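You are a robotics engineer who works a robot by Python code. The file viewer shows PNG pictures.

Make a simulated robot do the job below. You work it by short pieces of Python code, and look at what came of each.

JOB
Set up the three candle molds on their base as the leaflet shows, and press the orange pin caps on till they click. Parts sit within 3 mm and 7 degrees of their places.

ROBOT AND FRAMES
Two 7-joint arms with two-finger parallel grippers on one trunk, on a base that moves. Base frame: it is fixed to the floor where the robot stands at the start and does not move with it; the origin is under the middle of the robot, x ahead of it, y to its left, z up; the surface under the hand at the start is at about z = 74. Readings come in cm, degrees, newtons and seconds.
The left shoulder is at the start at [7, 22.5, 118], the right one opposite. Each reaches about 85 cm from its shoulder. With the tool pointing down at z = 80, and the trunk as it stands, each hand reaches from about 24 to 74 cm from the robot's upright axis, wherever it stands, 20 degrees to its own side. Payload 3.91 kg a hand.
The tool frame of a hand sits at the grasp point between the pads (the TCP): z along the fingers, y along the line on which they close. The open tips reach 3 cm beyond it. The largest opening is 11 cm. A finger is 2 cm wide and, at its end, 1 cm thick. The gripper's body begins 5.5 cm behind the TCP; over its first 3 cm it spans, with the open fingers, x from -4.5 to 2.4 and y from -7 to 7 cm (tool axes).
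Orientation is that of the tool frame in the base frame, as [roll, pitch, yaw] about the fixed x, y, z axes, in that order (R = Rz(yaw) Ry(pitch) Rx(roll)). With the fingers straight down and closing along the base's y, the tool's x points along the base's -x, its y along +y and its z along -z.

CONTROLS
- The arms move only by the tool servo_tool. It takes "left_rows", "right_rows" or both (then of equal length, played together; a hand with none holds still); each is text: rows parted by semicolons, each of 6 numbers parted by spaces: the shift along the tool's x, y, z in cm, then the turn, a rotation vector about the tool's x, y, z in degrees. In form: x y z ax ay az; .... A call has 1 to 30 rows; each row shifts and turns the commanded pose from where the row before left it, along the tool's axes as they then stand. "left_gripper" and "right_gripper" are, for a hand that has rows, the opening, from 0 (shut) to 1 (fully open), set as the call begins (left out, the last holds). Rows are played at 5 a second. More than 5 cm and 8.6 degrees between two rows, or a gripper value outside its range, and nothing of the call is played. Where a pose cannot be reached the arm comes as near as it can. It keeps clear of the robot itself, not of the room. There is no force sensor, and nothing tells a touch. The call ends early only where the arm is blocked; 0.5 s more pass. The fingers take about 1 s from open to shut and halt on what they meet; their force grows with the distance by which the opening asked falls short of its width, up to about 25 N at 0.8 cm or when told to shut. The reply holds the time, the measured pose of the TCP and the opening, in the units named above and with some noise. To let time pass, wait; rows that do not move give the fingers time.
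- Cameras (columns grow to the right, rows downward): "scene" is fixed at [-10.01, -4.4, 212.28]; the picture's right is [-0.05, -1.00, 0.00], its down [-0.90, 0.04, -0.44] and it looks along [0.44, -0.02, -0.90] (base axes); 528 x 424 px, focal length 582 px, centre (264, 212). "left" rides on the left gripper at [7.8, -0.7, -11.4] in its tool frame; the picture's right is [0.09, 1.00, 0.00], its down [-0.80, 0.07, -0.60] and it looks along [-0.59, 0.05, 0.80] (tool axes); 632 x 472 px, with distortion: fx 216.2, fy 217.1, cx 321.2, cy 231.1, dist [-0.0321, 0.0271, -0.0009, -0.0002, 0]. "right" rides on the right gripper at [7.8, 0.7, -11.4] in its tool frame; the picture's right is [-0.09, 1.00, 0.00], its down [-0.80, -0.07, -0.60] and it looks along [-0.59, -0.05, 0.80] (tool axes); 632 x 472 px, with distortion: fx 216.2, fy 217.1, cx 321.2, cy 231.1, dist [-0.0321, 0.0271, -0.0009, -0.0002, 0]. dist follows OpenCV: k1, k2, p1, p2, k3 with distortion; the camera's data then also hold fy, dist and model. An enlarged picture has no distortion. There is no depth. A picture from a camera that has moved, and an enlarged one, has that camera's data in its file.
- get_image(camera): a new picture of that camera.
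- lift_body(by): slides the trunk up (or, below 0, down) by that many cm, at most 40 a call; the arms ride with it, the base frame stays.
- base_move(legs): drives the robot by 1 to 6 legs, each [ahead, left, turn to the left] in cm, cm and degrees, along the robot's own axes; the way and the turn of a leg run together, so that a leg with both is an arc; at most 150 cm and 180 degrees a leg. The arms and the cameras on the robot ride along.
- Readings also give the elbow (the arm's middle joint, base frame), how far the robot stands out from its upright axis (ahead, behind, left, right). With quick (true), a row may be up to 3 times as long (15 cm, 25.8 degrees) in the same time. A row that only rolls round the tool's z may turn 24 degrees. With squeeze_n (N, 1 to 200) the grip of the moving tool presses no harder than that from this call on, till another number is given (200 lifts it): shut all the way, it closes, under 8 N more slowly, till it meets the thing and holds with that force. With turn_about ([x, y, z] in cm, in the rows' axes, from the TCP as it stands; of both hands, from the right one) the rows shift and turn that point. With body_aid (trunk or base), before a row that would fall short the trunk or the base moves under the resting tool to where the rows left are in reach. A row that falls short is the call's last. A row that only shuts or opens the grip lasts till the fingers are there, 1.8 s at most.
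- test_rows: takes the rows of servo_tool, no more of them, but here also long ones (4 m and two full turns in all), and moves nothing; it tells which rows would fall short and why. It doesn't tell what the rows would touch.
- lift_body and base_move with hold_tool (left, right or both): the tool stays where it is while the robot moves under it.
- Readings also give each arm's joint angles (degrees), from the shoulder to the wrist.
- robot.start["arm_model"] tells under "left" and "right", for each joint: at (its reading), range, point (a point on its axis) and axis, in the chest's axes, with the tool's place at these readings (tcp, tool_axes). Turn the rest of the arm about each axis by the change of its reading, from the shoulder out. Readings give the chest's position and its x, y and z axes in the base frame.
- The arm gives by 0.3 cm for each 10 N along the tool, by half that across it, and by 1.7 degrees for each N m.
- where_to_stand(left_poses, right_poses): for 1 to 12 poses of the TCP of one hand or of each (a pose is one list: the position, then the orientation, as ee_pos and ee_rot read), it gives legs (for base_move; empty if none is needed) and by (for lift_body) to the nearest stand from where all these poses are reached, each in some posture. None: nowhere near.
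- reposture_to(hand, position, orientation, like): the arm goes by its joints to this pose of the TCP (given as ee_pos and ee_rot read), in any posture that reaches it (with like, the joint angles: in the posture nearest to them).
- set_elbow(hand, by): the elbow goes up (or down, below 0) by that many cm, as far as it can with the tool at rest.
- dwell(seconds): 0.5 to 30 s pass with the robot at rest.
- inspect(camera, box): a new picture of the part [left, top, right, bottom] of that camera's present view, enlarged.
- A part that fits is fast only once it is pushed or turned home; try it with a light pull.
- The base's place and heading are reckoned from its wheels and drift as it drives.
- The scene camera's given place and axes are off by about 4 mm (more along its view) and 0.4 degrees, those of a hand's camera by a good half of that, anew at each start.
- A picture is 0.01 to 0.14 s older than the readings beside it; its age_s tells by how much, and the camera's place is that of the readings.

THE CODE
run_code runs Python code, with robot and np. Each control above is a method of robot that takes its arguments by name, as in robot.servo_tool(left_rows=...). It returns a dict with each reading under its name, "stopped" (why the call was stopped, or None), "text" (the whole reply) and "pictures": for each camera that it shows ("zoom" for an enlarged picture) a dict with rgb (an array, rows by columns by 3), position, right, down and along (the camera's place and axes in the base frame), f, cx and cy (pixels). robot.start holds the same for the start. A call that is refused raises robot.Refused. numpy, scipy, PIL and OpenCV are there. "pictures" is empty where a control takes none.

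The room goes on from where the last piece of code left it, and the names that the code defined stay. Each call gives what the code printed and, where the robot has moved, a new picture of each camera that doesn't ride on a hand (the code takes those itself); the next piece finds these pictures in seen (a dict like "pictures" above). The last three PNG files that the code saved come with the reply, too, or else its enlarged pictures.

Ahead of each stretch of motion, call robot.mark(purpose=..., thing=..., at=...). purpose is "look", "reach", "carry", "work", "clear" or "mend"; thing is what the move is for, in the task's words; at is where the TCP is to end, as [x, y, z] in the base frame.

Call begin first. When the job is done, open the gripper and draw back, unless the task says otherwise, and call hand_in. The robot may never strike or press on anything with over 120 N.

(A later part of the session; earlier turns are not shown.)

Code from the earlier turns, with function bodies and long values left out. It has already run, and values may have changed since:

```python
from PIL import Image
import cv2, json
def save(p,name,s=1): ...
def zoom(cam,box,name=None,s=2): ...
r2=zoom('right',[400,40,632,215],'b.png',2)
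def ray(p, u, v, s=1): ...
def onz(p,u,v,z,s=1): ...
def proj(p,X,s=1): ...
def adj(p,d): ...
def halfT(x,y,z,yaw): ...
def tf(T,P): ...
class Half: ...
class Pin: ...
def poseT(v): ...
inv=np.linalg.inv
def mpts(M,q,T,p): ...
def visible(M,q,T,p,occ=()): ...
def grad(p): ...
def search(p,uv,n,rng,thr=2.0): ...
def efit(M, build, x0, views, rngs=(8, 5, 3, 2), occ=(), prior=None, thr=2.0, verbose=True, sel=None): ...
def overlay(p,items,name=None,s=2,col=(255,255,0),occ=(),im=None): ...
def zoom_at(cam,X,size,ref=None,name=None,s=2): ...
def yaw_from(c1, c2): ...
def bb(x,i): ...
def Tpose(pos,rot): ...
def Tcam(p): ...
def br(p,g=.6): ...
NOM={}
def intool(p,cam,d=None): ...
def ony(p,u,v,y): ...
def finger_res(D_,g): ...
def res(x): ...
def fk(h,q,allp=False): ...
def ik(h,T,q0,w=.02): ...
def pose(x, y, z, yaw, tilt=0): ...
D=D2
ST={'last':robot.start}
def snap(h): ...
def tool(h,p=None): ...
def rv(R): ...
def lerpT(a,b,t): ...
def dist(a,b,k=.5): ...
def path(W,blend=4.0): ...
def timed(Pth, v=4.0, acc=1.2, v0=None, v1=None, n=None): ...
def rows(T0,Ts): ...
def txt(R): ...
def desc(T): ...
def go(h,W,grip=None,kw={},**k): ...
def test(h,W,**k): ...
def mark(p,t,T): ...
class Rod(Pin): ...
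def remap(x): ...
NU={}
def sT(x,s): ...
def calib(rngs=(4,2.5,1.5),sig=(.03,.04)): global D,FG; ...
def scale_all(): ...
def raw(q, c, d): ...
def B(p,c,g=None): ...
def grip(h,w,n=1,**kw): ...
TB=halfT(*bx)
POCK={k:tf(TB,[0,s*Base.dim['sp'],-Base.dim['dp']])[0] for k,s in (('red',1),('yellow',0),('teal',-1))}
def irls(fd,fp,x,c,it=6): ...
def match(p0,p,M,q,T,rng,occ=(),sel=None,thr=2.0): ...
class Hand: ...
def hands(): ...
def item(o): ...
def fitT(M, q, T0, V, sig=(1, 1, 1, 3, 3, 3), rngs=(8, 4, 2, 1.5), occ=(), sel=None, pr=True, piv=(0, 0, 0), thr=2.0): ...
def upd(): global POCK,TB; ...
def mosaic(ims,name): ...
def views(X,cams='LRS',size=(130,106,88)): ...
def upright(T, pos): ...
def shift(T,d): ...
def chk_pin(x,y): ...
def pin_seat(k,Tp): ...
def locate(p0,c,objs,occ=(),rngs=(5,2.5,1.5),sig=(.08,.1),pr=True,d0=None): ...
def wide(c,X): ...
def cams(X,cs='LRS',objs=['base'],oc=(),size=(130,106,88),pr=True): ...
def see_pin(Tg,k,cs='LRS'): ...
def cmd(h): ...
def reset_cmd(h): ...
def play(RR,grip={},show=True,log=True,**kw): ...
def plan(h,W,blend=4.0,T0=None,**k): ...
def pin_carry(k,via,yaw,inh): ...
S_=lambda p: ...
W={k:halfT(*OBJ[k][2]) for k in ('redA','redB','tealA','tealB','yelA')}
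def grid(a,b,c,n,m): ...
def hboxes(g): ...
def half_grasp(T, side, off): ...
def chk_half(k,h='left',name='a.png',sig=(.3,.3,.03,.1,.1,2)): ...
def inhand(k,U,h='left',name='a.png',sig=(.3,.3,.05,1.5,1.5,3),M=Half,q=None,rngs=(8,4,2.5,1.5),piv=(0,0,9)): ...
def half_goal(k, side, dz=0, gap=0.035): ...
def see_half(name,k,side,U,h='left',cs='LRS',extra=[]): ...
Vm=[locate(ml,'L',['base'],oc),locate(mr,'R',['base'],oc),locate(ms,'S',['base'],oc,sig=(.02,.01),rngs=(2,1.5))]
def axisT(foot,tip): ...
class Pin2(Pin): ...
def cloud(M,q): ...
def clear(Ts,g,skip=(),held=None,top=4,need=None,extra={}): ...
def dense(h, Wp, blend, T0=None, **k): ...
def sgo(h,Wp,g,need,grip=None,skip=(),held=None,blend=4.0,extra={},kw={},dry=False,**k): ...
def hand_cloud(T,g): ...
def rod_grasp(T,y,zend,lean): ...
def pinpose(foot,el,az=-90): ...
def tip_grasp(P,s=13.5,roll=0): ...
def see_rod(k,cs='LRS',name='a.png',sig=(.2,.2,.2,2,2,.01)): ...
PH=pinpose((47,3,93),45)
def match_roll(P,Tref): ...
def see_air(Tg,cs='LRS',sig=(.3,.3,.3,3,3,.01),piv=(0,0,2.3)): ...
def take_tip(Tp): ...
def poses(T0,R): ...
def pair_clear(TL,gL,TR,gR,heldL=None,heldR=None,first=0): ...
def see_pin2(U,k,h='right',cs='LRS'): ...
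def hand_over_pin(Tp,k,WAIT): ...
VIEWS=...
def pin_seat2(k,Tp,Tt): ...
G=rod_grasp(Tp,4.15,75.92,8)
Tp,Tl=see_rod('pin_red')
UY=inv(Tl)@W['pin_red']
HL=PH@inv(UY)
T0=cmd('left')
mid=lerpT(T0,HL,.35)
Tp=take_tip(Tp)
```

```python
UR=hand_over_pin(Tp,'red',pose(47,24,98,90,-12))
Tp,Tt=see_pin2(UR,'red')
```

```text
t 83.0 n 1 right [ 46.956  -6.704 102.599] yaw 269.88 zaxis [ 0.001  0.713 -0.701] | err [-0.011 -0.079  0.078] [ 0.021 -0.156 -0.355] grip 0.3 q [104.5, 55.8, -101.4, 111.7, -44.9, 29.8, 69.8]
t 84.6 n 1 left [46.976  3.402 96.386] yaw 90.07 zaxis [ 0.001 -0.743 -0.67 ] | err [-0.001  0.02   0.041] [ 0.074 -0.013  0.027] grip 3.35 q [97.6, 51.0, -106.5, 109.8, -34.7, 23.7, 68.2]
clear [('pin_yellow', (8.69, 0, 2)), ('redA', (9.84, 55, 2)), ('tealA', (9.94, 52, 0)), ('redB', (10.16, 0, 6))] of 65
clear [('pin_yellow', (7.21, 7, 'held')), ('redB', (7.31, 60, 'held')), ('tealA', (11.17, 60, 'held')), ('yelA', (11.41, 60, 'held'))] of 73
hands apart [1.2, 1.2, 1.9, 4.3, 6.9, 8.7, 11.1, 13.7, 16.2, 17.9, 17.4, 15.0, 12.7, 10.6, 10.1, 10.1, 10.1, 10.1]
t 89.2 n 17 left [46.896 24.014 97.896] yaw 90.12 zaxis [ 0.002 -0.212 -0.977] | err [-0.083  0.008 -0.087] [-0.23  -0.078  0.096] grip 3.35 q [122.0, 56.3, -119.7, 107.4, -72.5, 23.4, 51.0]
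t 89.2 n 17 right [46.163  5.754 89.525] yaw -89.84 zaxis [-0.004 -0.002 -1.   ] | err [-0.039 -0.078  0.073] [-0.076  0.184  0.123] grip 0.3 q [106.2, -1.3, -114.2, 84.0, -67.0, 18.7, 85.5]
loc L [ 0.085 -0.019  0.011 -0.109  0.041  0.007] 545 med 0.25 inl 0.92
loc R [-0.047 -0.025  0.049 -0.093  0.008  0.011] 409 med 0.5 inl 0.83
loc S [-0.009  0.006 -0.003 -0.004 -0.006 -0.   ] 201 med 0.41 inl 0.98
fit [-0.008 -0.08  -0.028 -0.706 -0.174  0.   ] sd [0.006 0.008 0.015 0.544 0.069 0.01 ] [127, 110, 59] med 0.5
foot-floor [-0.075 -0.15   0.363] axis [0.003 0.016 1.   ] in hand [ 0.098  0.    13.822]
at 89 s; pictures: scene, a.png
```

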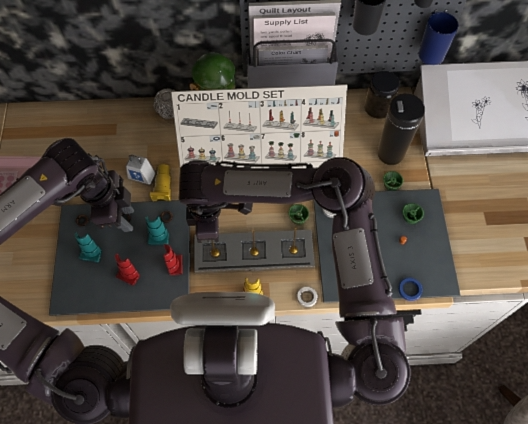

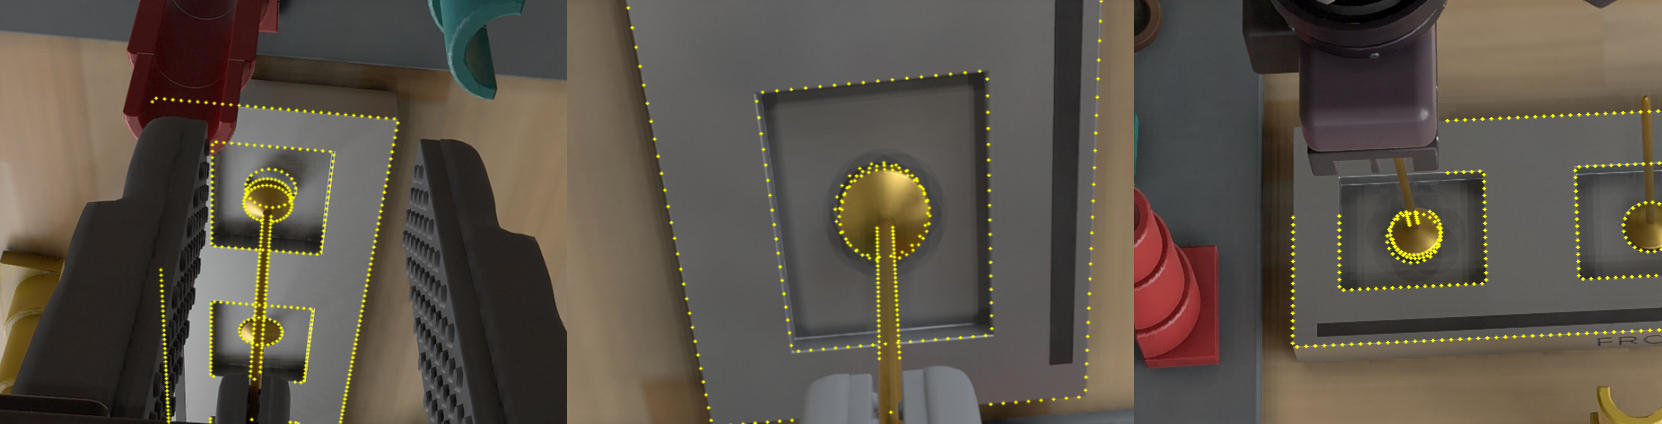

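```python
g=13; VIEWS+=[('R',zoom('right',[250,60,390,230]),g,['base']),('R',zoom('right',[180,0,460,240]),g,['base'])]; NU[g]=ST['V'][1]['nu'].copy()
Tp,Tt=pin_seat2('red',Tp,Tt)
overlay(ST['V'][0],[(Pin2,Pin.dim,Tp)],'b.png')
```

```text
t 90.1 n 3 right [46.418  6.055 88.732] yaw -89.83 zaxis [-0.004 -0.003 -1.   ] | err [0.139 0.073 0.062] [-0.174  0.197  0.139] grip 0.3 q [105.3, -2.0, -114.8, 82.9, -66.6, 18.3, 85.2]
loc L [ 0.087 -0.014  0.006 -0.108  0.042  0.004] 547 med 0.25 inl 0.92
loc R [ 0.035 -0.049 -0.039 -0.037  0.018  0.082] 392 med 0.45 inl 0.87
loc S [-0.008  0.007 -0.002 -0.004 -0.005 -0.   ] 206 med 0.33 inl 0.96
fit [-0.012 -0.012  0.017 -1.16   0.175 -0.   ] sd [0.006 0.009 0.018 0.602 0.065 0.01 ] [126, 117, 68] med 0.47
foot-floor [ 0.061  0.027 -0.363] axis [0.007 0.039 0.999] in hand [ 0.11   0.012 13.804]
at 90 s; pictures: scene, a.png, b.png
```

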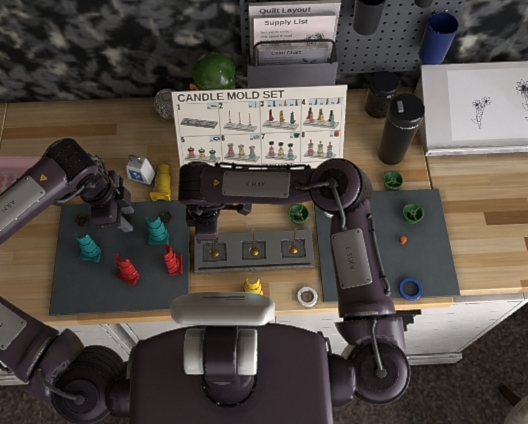

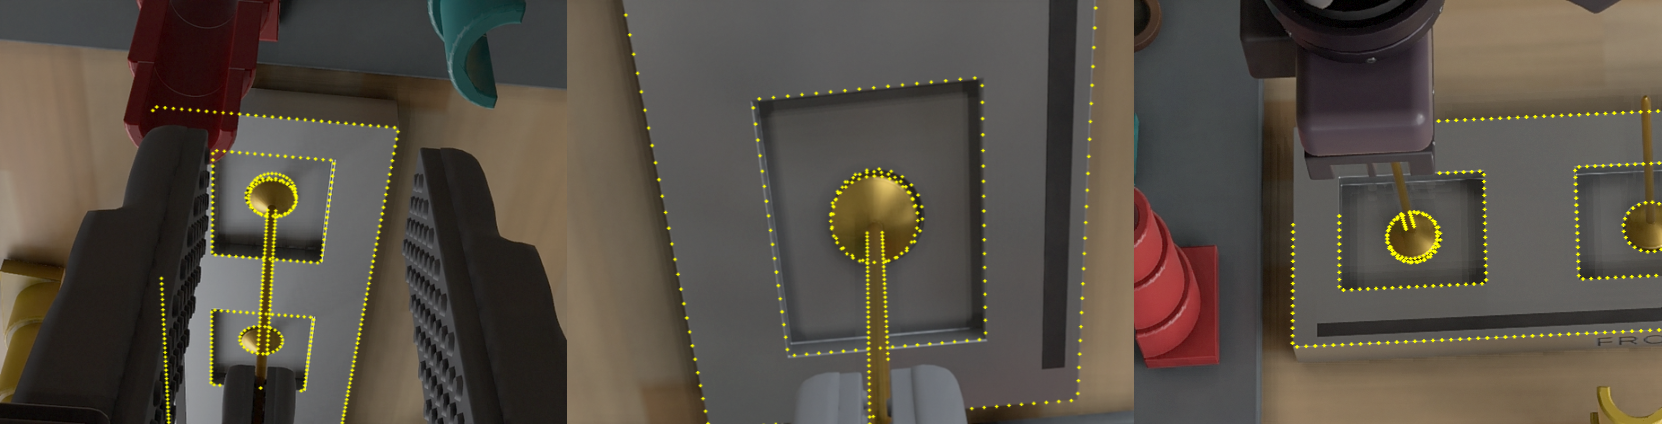

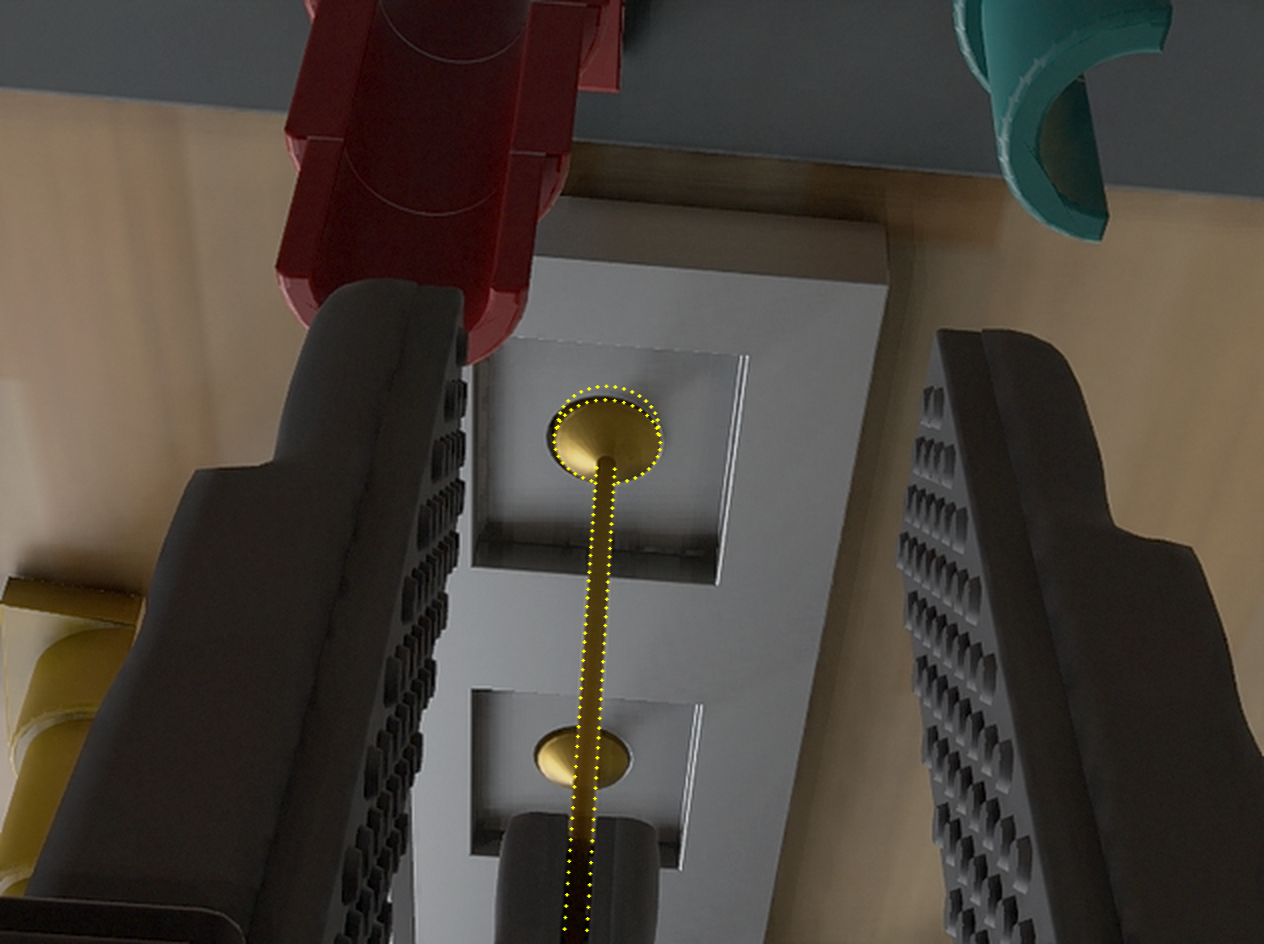

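```python
mark('mend','pin',Tt); grip('right',4.8)
oc=hands(); V=cams(np.array([POCK['red']+[a,b,0.8] for a in (-4,4) for b in (-4,4)]),'LRS',oc=oc)
Tp=fitT(Pin2,Pin.dim,halfT(*(POCK['red']+[0,0,-.38]),0),V,sig=(.2,.2,.1,.5,2,.01),occ=oc,rngs=(5,3,1.5)); print(Tp[:3,3]-POCK['red'],Tp[:3,2]); W['pin_red']=Tp
for k in ('red','yellow'): W['pin_'+k]=halfT(*W['pin_'+k][:3,3],0)
W['redB']=fitT(Half,Half.dim,W['redB'],[adj(zoom_at('left',tf(W['redB'],cloud(Half,Half.dim)),106),D['L']+V[0]['nu']),B(zoom_at('scene',tf(W['redB'],cloud(Half,Half.dim)),88),'S')],sig=(.3,.3,.05,.05,.05,3),occ=oc,rngs=(6,3,1.5)); print(W['redB'][:3,3],rv(W['redB'][:3,:3]))
OBS=pose(37,-29,101,250,-40); L0=cmd('left'); R0=cmd('right'); G=half_grasp(W['redB'],-1,.5)
WR=[shift(R0,[0,0,9]),OBS]; WL=[shift(G,[0,0,7.5]),G]
clear(dense('right',WR,3),4.8,need={'*':2}); clear(dense('left',WL,3,v=3,v1=(1.2,2)),4.8,need={'*':2,'redB':.6})
RR=plan('right',WR,blend=3); RL=[np.zeros(6)]*5+plan('left',WL,blend=3,v=3,v1=(1.2,2))
ds=pair_clear(poses(L0,RL),4.8,poses(R0,RR),4.8); assert min(ds)>3
mark('reach','red mold half',G); play({'left':RL,'right':RR},{'left':4.8})
U=chk_half('redB'); save(snap('right'),'r.png',1.5)
```

```text
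t 91.3 n 1 right [46.32   6.113 88.622] yaw -89.87 zaxis [-0.001 -0.006 -1.   ] | err [ 0.041  0.13  -0.048] [-0.333  0.015  0.098] grip 4.78 q [105.4, -2.1, -114.8, 83.0, -66.7, 18.0, 85.4]
loc L [ 0.084 -0.047 -0.051 -0.156  0.053 -0.006] 511 med 0.25 inl 0.94
loc R [-0.036 -0.035 -0.122 -0.038 -0.001  0.011] 393 med 0.46 inl 0.85
loc S [-0.008  0.007 -0.002 -0.004 -0.005 -0.   ] 201 med 0.37 inl 0.98
fit [ 0.07   0.024  0.018 -0.048  0.083  0.   ] sd [0.006 0.008 0.016 0.384 0.047 0.01 ] [145, 130, 53] med 0.28
[ 0.07   0.024 -0.362] [0.001 0.001 1.   ]
fit [ 0.06   0.003 -0.102 -0.026 -0.    -0.379] sd [0.007 0.005 0.015 0.039 0.042 0.182] [246, 286] med 0.75
[43.556 17.043 75.028] [ -0.021   0.02  -89.198]
clear [('pin_red', (2.38, 105, 2)), ('pin_yellow', (7.06, 39, 2)), ('pin_teal', (8.01, 63, 2)), ('redB', (8.53, 0, 0))] of 118
clear [('redB', (0.73, 34, 0)), ('tealA', (3.52, 34, 1)), ('pin_red', (6.84, 34, 4)), ('redA', (7.6, 34, 2))] of 43
hands apart [10.0, 10.0, 10.0, 10.0, 11.5, 15.2, 18.4, 20.7, 22.2, 23.5, 25.9, 29.0, 32.3, 34.9, 36.5, 37.2]
t 95.5 n 15 left [43.515 16.561 85.625] yaw 90.44 zaxis [-0.003 -0.002 -1.   ] | err [-0.04   0.023 -0.155] [-0.127  0.155 -0.355] grip 4.78 q [106.9, 38.2, -123.1, 110.5, -64.3, 5.0, 70.1]
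t 95.5 n 15 right [ 37.102 -29.013 100.967] yaw 250.03 zaxis [ 0.222  0.603 -0.766] | err [ 0.079 -0.007 -0.024] [-0.111 -0.175  0.003] grip 4.78 q [123.2, 103.3, -109.8, 127.5, -72.9, 28.4, 53.8]
fit [-0.094 -0.087  0.075 -0.006 -0.008  1.18 ] sd [0.009 0.005 0.016 0.039 0.06  0.295] [228] med 0.52
in tool: grip point [ 0.579 -0.033  1.52 ] foot [ 0.597 -0.011 10.52 ] x axis [-1.     0.027  0.002] z axis [-0.002 -0.002 -1.   ]
at 95 s; pictures: scene, a.png, r.png
```

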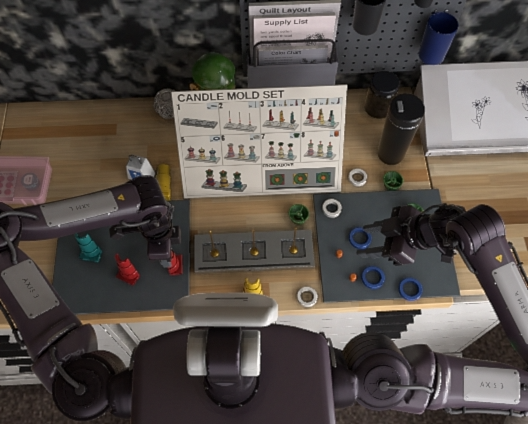

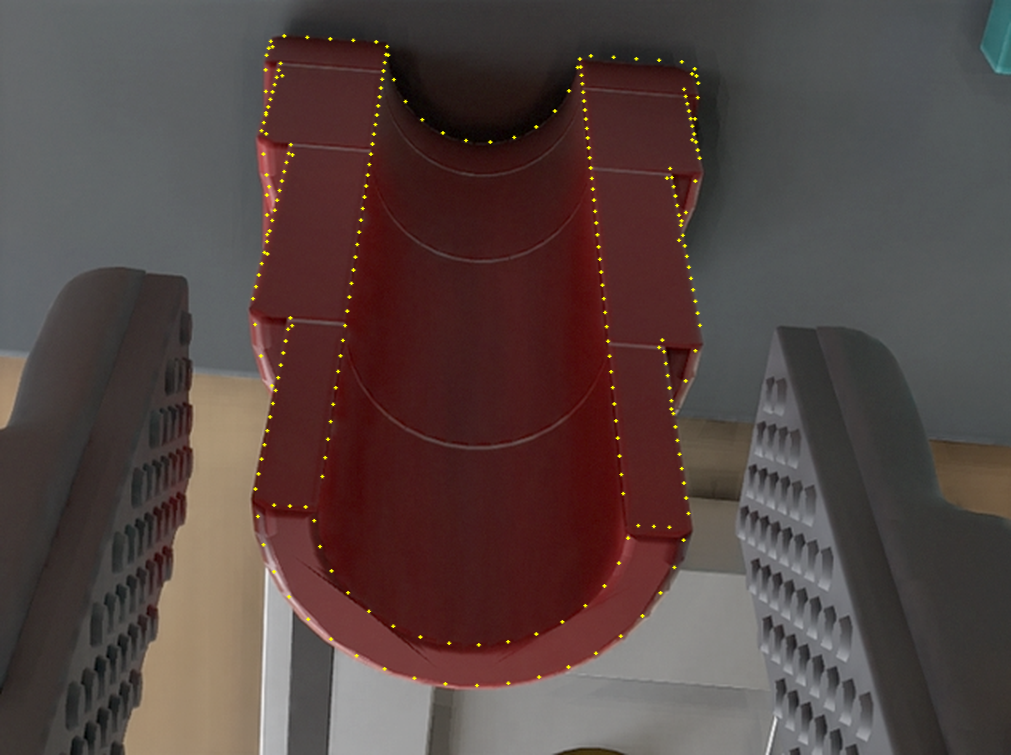

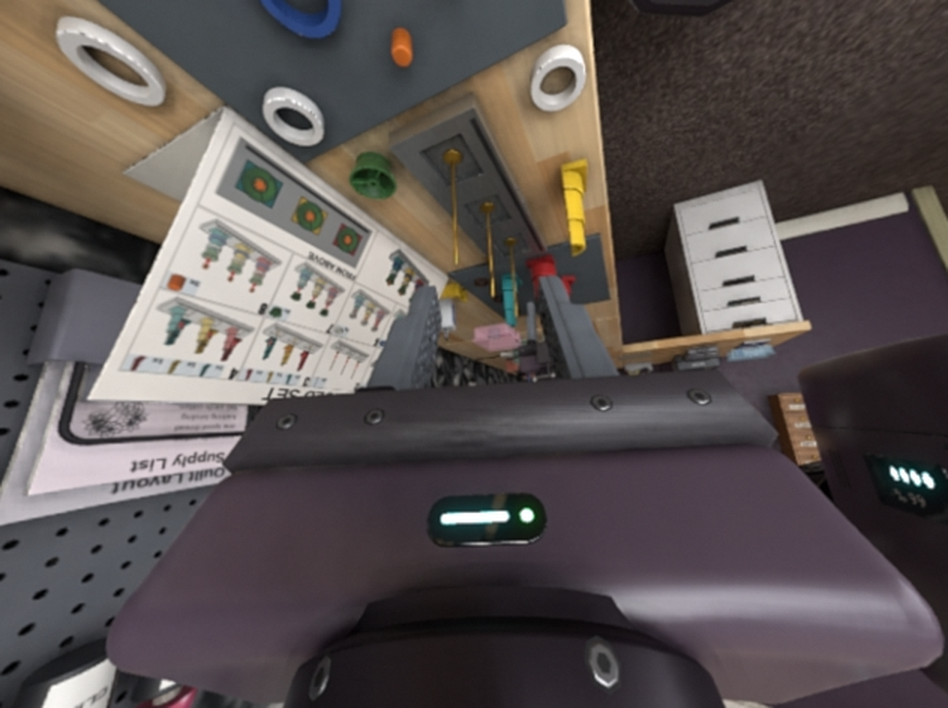

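```python
grip('left',0); U=inhand('redB',U,name=None)
def carry_half(name,k,side,U,h='left',via=[],top=92.6,back=.8,dry=False,need={}):
    T0=cmd(h); Hg=half_goal(k,side,1.35,gap=.035 if side<0 else .25); H=Hg@inv(U)
    A2=shift(H,TB[:3,1]*side*back+[0,0,top-Hg[2,3]]); A3=shift(H,TB[:3,1]*side*back*.6+[0,0,5])
    z0=(T0@U)[2,3]; Wp=([shift(T0,[0,0,top-z0])] if z0<top-3 else [])+via+[A2,A3,H]; bl=([4.0] if z0<top-3 else [])+[5]*len(via)+[2.6,2]
    o='right' if h=='left' else 'left'; nd={'*':1.2,'pin_'+k:.8,'base':.4}; nd.update(need)
    mark('carry',k+' mold half',H)
    sgo(h,Wp,3.2,nd,skip=[name],held=tf(U,cloud(Half,Half.dim)),blend=bl,v=3.6,acc=1.0,v0=(1.2,.6),v1=(1.3,2),extra={o:hand_cloud(tool(o),ST['last'][o+'_grip_width'])},dry=dry)
carry_half('redB','red',-1,U)
Th=see_half('redB','red',-1,U)
```

```text
t 96.6 n 1 left [43.583 16.469 85.661] yaw 90.95 zaxis [-0.007 -0.002 -1.   ] | err [ 0.028 -0.069 -0.118] [-0.123  0.364  0.157] grip 3.21 q [106.8, 38.1, -123.0, 110.4, -64.4, 5.1, 70.4]
fit [-0.022  0.016  0.051 -0.009 -0.047  0.105] sd [0.013 0.004 0.019 0.042 0.08  0.307] [199] med 0.44
in tool: grip point [ 0.601 -0.018  1.469] foot [ 0.611  0.003 10.468] x axis [-1.     0.029  0.001] z axis [-0.001 -0.002 -1.   ]
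clear [('pin_red', (0.09, 95, 'held')), ('base', (0.5, 95, 'held')), ('tealA', (3.39, 0, 'held')), ('pin_yellow', (6.15, 95, 'held'))] of 111
Traceback (most recent call last):
  File "code60", line 10, in <module>
    carry_half('redB','red',-1,U)
    ~~~~~~~~~~^^^^^^^^^^^^^^^^^^^
  File "code60", line 9, in carry_half
    sgo(h,Wp,3.2,nd,skip=[name],held=tf(U,cloud(Half,Half.dim)),blend=bl,v=3.6,acc=1.0,v0=(1.2,.6),v1=(1.3,2),extra={o:hand_cloud(tool(o),ST['last'][o+'_grip_width'])},dry=dry)
    ~~~^^^^^^^^^^^^^^^^^^^^^^^^^^^^^^^^^^^^^^^^^^^^^^^^^^^^^^^^^^^^^^^^^^^^^^^^^^^^^^^^^^^^^^^^^^^^^^^^^^^^^^^^^^^^^^^^^^^^^^^^^^^^^^^^^^^^^^^^^^^^^^^^^^^^^^^^^^^^^^^^^^^^^^^^^
  File "code42", line 36, in sgo
    clear(dense(h,Wp,blend,**k),g,skip,held,need=need,extra=extra)
    ~~~~~^^^^^^^^^^^^^^^^^^^^^^^^^^^^^^^^^^^^^^^^^^^^^^^^^^^^^^^^^
  File "code42", line 27, in clear
    if m[0]<need.get(k,need['*']): raise RuntimeError('too close: %s %s'%(k,m))
                                   ^^^^^^^^^^^^^^^^^^^^^^^^^^^^^^^^^^^^^^^^^^^^
RuntimeError: too close: pin_red (0.09, 95, 'held')
at 97 s; pictures: scene, 632_zoom.png
```

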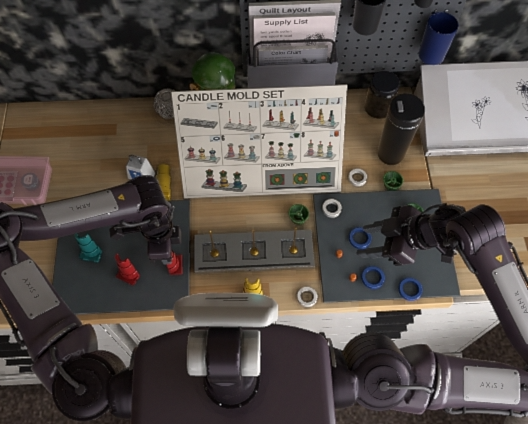

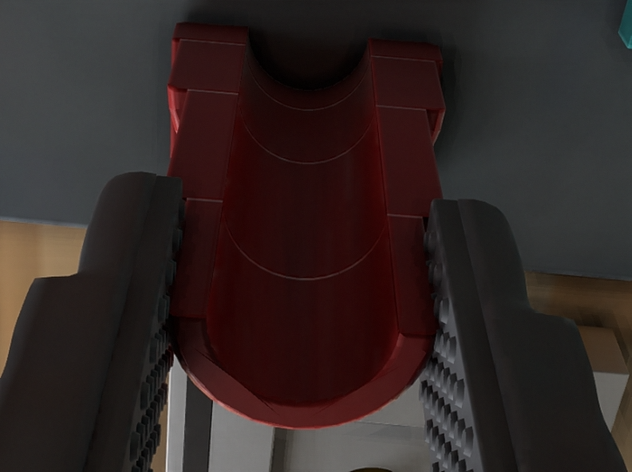

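```python
_cl2=cloud
def cloud(M,q):
    P=_cl2(M,q)
    return P[np.hypot(P[:,0],P[:,1])>q['ri']-.01] if M is Half else P
carry_half('redB','red',-1,U)
Th=see_half('redB','red',-1,U)
```

```text
clear [('base', (0.5, 95, 'held')), ('pin_red', (1.07, 95, 'held')), ('tealA', (3.39, 0, 'held')), ('pin_yellow', (6.15, 95, 'held'))] of 111
t 100.2 n 16 left [46.167  5.144 87.029] yaw 88.41 zaxis [-0.003 -0.003 -1.   ] | err [-0.051 -0.046 -0.075] [-0.071  0.052  0.109] grip 3.19 q [110.0, 15.3, -123.6, 99.0, -59.2, 14.9, 80.5]
loc L [ 0.055 -0.     0.03   0.034  0.02   0.014] 293 med 0.22 inl 0.93
loc R [-0.047 -0.013 -0.121 -0.05  -0.067  0.061] 597 med 0.26 inl 0.89
loc S [-0.008  0.006 -0.003 -0.004 -0.005 -0.   ] 176 med 0.5 inl 0.93
fit [ 0.023  0.018 -0.084 -0.167 -0.141 -2.098] sd [0.008 0.005 0.007 0.054 0.081 0.232] [214, 255, 71] med 0.64
foot-goal [-0.018 -0.115  1.147] turn [-0.196  0.183 -1.99 ]
in hand: grip point [0.579 0.    1.552] foot [ 0.567 -0.005 10.552] x [-1.    -0.008 -0.001]
at 100 s; pictures: scene, a.png
```

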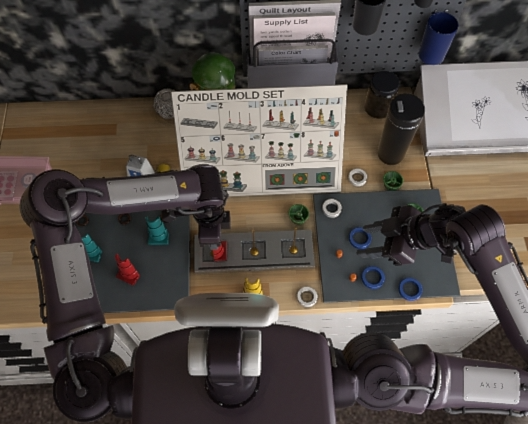

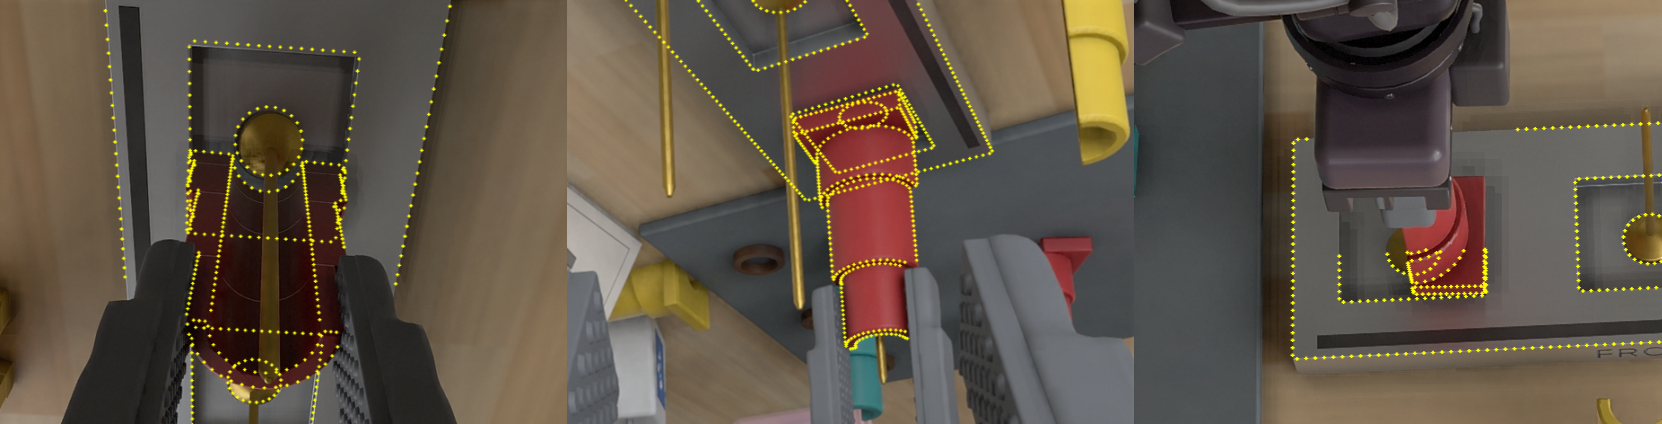

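```python
def truetool(h,cs='LRS'): return Tcam(ST['V'][cs.index(h[0].upper())])@inv(NOM[h]@poseT(D[h[0].upper()]))
def seat_half(name,k,side,Th,h='left',gap=.035,cs='LRS',dz=-.03):
    Tt=truetool(h,cs); U=inv(Tt)@Th; z0=Th[2,3]-POCK[k][2]; Gs=[half_goal(k,side,z,gap)@inv(U) for z in (min(z0,1.02),.7,.35,.1,dz)]
    mark('carry',k+' mold half',Gs[-1]); play({h:rows(Tt,[lerpT(Tt,Gs[0],.6)]+Gs)},log=False)
    return see_half(name,k,side,U,h,cs),U
Th,U=seat_half('redB','red',-1,Th)
zoom_at('scene',[POCK['red']],88,name='b.png')
```

```text
t 101.6 n 6 left [46.205  5.316 86.258] yaw 90.26 zaxis [-0.001  0.    -1.   ] | err [-0.017  0.046  0.333] [-0.103  0.115 -0.032] grip 3.19 q [109.3, 14.6, -124.9, 98.3, -57.8, 14.4, 82.4]
loc L [ 0.059 -0.054  0.11   0.013  0.017  0.005] 318 med 0.26 inl 0.88
loc R [-0.092  0.    -0.026  0.04  -0.111 -0.071] 621 med 0.27 inl 0.93
loc S [-0.011  0.006 -0.003 -0.004 -0.007 -0.   ] 173 med 0.48 inl 0.94
fit [ 0.048 -0.01  -0.047  0.046  0.294  2.259] sd [0.008 0.005 0.007 0.056 0.083 0.263] [209, 252, 70] med 0.52
foot-goal [0.023 0.075 0.237] turn [0.243 0.024 2.123]
in hand: grip point [ 0.531 -0.01   1.6  ] foot [ 0.565 -0.008 10.6  ] x [-0.999  0.032  0.004]
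at 102 s; pictures: scene, a.png, b.png
```

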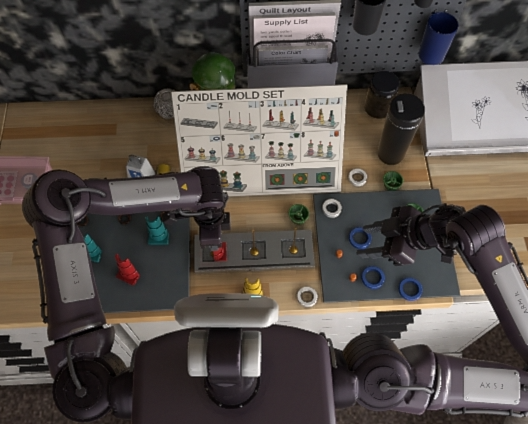

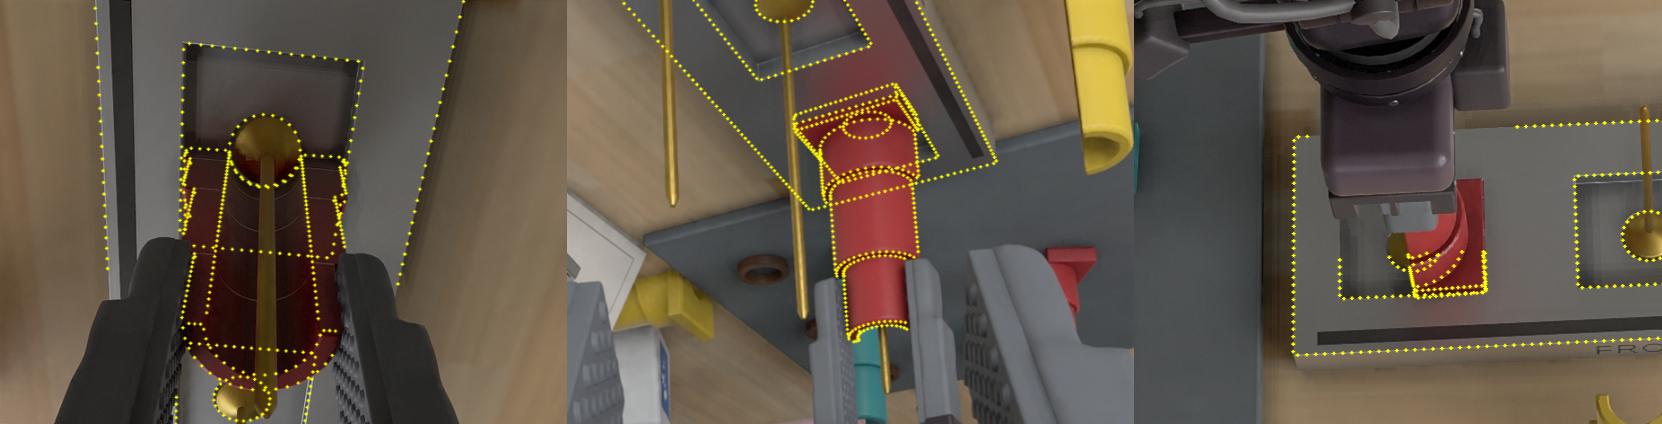

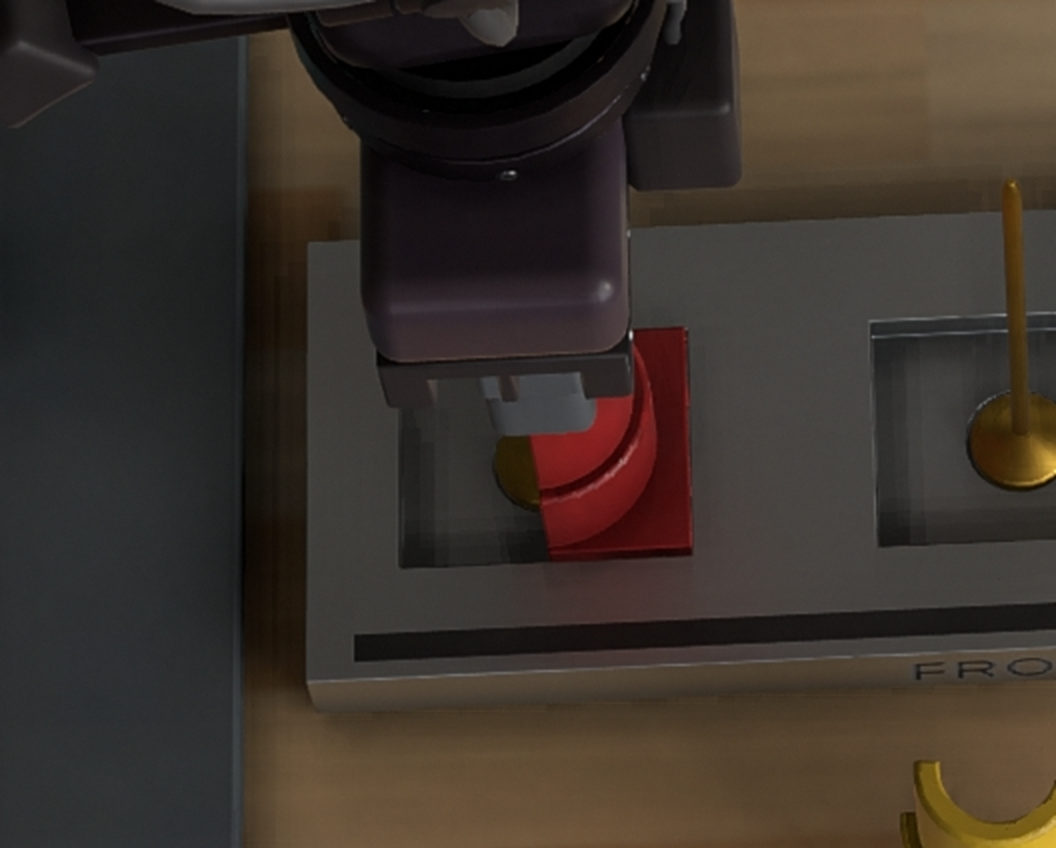

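```python
def crop(p,c,w,s,g=.6):
    uv=proj(p,c)[0]; H,Wd=p['rgb'].shape[:2]; l=int(np.clip(uv[0]-w/2,0,Wd-w)); t=int(np.clip(uv[1]-w*.375,0,H-w*.75)); im=(255*(p['rgb'][t:t+int(w*.75),l:l+w]/255.)**g).astype(np.uint8)
    return cv2.resize(im,None,fx=s,fy=s,interpolation=cv2.INTER_CUBIC)
c=POCK['red']+[0,-.5,.5]
pl=zoom_at('left',[c],106); pr=zoom_at('right',[c],106); ps=zoom_at('scene',[c],88)
Image.fromarray(crop(B(pl,'L'),c,330,4,.5)).save('a.png'); Image.fromarray(crop(B(pr,'R'),c,240,5,.7)).save('b.png'); Image.fromarray(crop(B(ps,'S'),c,220,5,.7)).save('c.png')
```

```text
at 102 s; pictures: a.png, b.png, c.png
```

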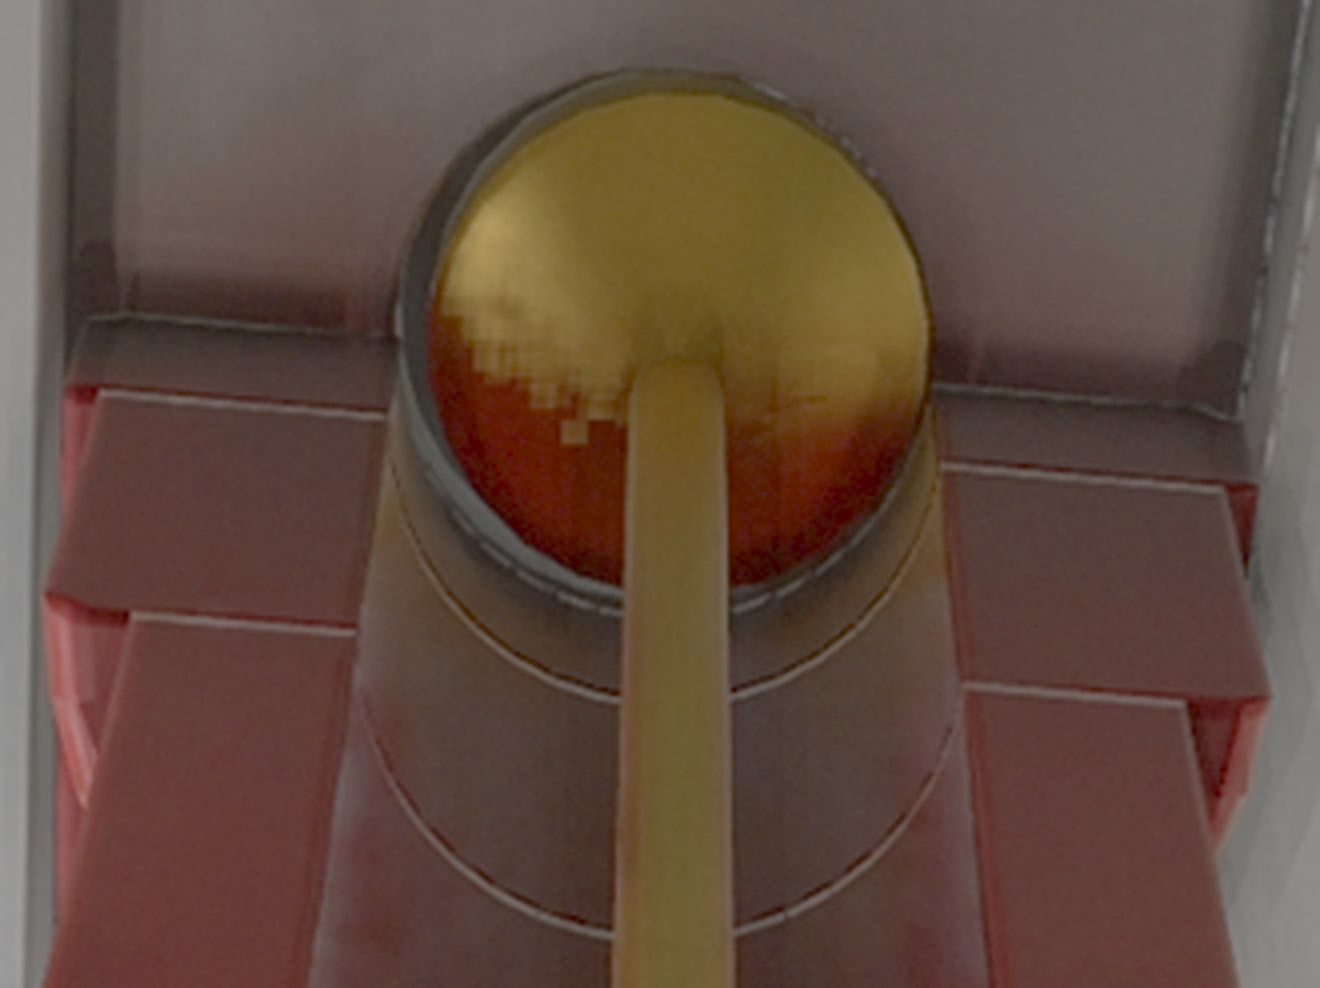

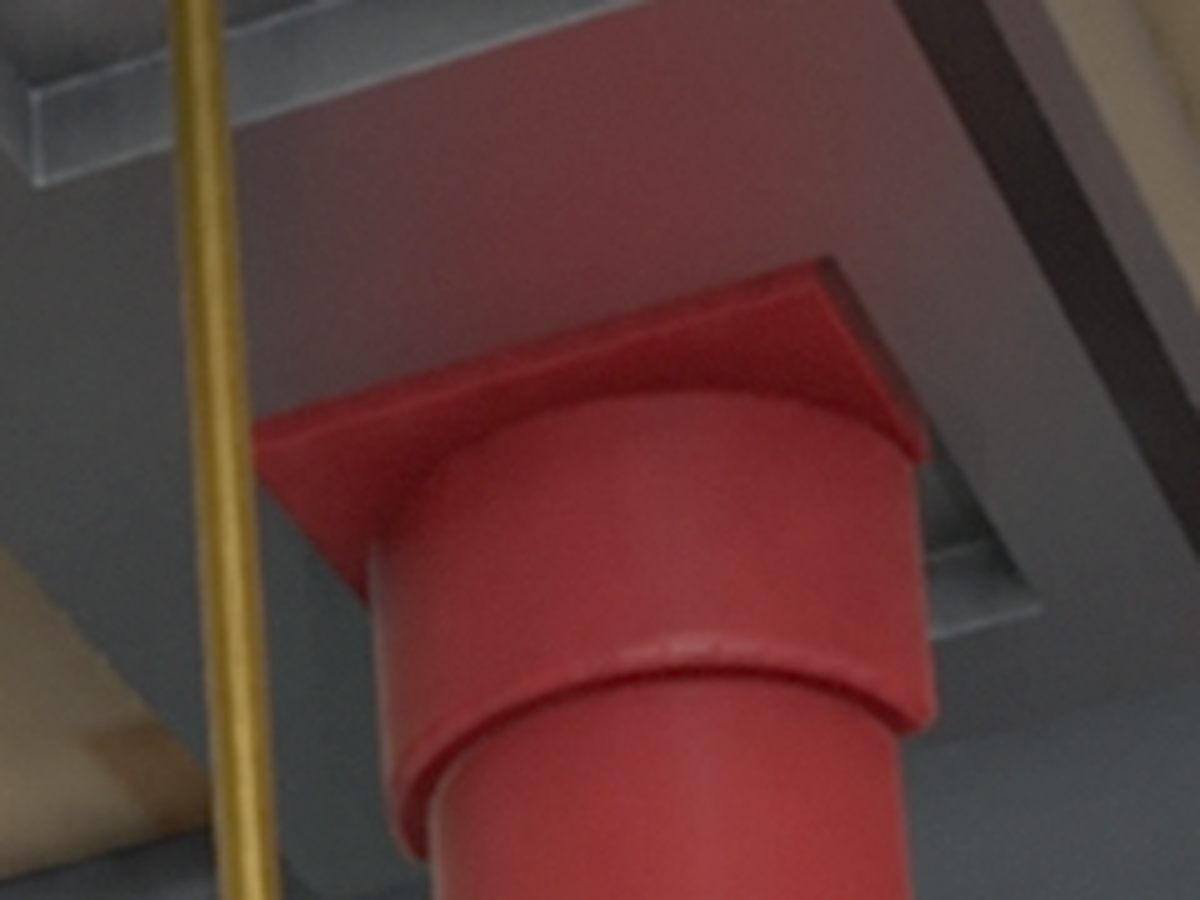

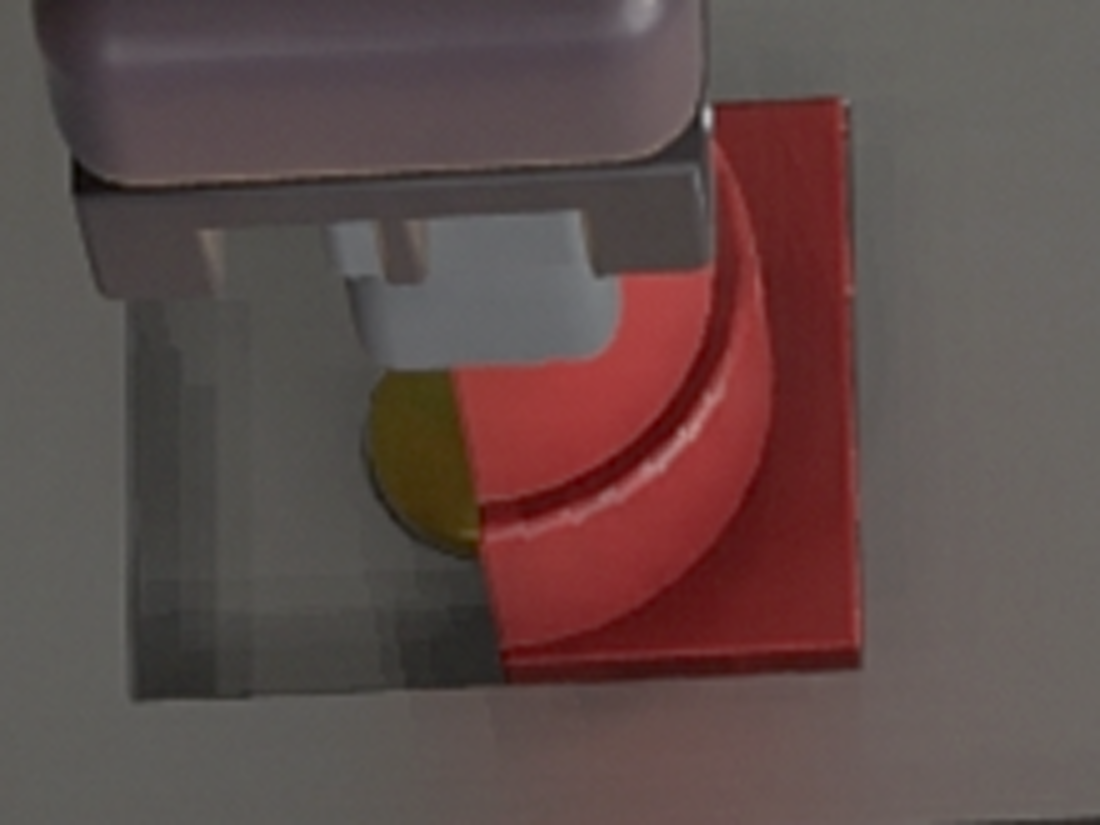

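```python
def vert_len(p,top,bot,s,z=76.144):
    Pt=onz(p,*top,z,s); o,d=ray(p,*bot,s); t=((Pt[:2]-o[:2])@d[:2])/(d[:2]@d[:2]); Pb=o+d*t; return Pt,Pb,Pt[2]-Pb[2]
print(vert_len(Vm[1],(668,632),(649,624),2))
print(vert_len(B(r2,'R',2),(668,756),(651,745),2),vert_len(B(r2,'R',2),(989,730),(969,720),2))
R=ST['V'][1]; prr=adj(pr,D['R']+R['nu']); uv=proj(B(pr,'R'),c)[0]; l=int(np.clip(uv[0]-120,0,632-240)); t=int(np.clip(uv[1]-90,0,472-180))
print(vert_len(prr,(l+40/5,t+184/5),(l+38/5,t+92/5),1))
print('foot side',vert_len(prr,(l+815/5,t+279/5),(l+817/5,t+260/5),1,76.39))
print('depth of pocket corner by foot',vert_len(prr,(l+1040/5,t+605/5),(l+992/5,t+540/5),1))
print(Th, POCK['red'])
```

```text
(array([48.768, -1.11 , 76.144]), array([48.821, -1.14 , 75.401]), np.float64(0.7429343159742103))
(array([48.85 , -1.071, 76.144]), array([48.82 , -1.054, 75.317]), np.float64(0.8268444110394739)) (array([48.856,  8.892, 76.144]), array([48.817,  8.909, 75.404]), np.float64(0.740196500334676))
(array([48.757, -1.11 , 76.144]), array([48.734, -1.101, 75.351]), np.float64(0.7929688162928983))
foot side (array([43.773,  2.636, 76.39 ]), array([43.746,  2.643, 76.227]), np.float64(0.16317437643311905))
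depth of pocket corner by foot (array([43.667,  8.817, 76.144]), array([44.016,  8.735, 75.457]), np.float64(0.6866766555165356))
[[ 0.036  0.999  0.    46.252]
 [-0.999  0.036 -0.004  5.872]
 [-0.004 -0.     1.    75.536]
 [ 0.     0.     0.     1.   ]] [46.228  5.832 75.299]
at 102 s; pictures: none, as the robot has not moved
```

```python
L=ST['V'][0]; pll=adj(pl,D['L']+L['nu']); uv=proj(B(pl,'L'),c)[0]; l=int(np.clip(uv[0]-165,0,632-330)); t=int(np.clip(uv[1]-330*.375,0,472-330*.75))
f=lambda u,v,z:onz(pll,l+u/4,t+v/4,z)-POCK['red']
for z in (75.37,75.54):
    a,b=f(92,317,z),f(1240,415,z); print('bottom',a,b,np.degrees(np.arctan2(b[1]-a[1],b[0]-a[0])))
    a,b=f(100,392,z+.83),f(1222,488,z+.83); print('plate top',a,b,np.degrees(np.arctan2(b[1]-a[1],b[0]-a[0])))
    a,b=f(130,615,z+3.235),f(1185,703,z+3.235); print('step1',a,b,np.degrees(np.arctan2(b[1]-a[1],b[0]-a[0])))
    print('inner',f(398,341,z),f(935,385,z),f(610,622,z))
print('pin rim',f(430,340,75.42),f(927,335,75.42),f(680,91,75.42),f(690,587,75.42))
print('recess',f(400,320,75.37),f(932,340,75.37),f(665,67,75.37),f(610,606,75.37))
```

```text
bottom [-2.425 -0.083  0.071] [ 2.533 -0.031  0.071] 0.6079570161978988
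plate top [-2.312 -0.117  0.901] [ 2.392 -0.071  0.901] 0.5556490199709386
step1 [-1.972 -0.127  3.306] [ 2.054 -0.087  3.306] 0.5564073097233243
inner [-1.114 -0.06   0.071] [ 1.203 -0.028  0.071] [-0.103 -1.21   0.071]
bottom [-2.41  -0.027  0.241] [2.509 0.025 0.241] 0.6079570161979053
plate top [-2.297 -0.058  1.071] [ 2.369 -0.013  1.071] 0.5556490199709335
step1 [-1.959 -0.061  3.476] [ 2.031 -0.022  3.476] 0.5564073097233316
inner [-1.11  -0.004  0.241] [1.19  0.028 0.241] [-0.106 -1.145  0.241]
pin rim [-0.977 -0.026  0.121] [1.138 0.198 0.121] [-0.008  1.102  0.121] [ 0.234 -0.999  0.121]
recess [-1.111  0.03   0.071] [1.166 0.163 0.071] [-0.078  1.179  0.071] [-0.109 -1.137  0.071]
at 102 s; pictures: none, as the robot has not moved
```

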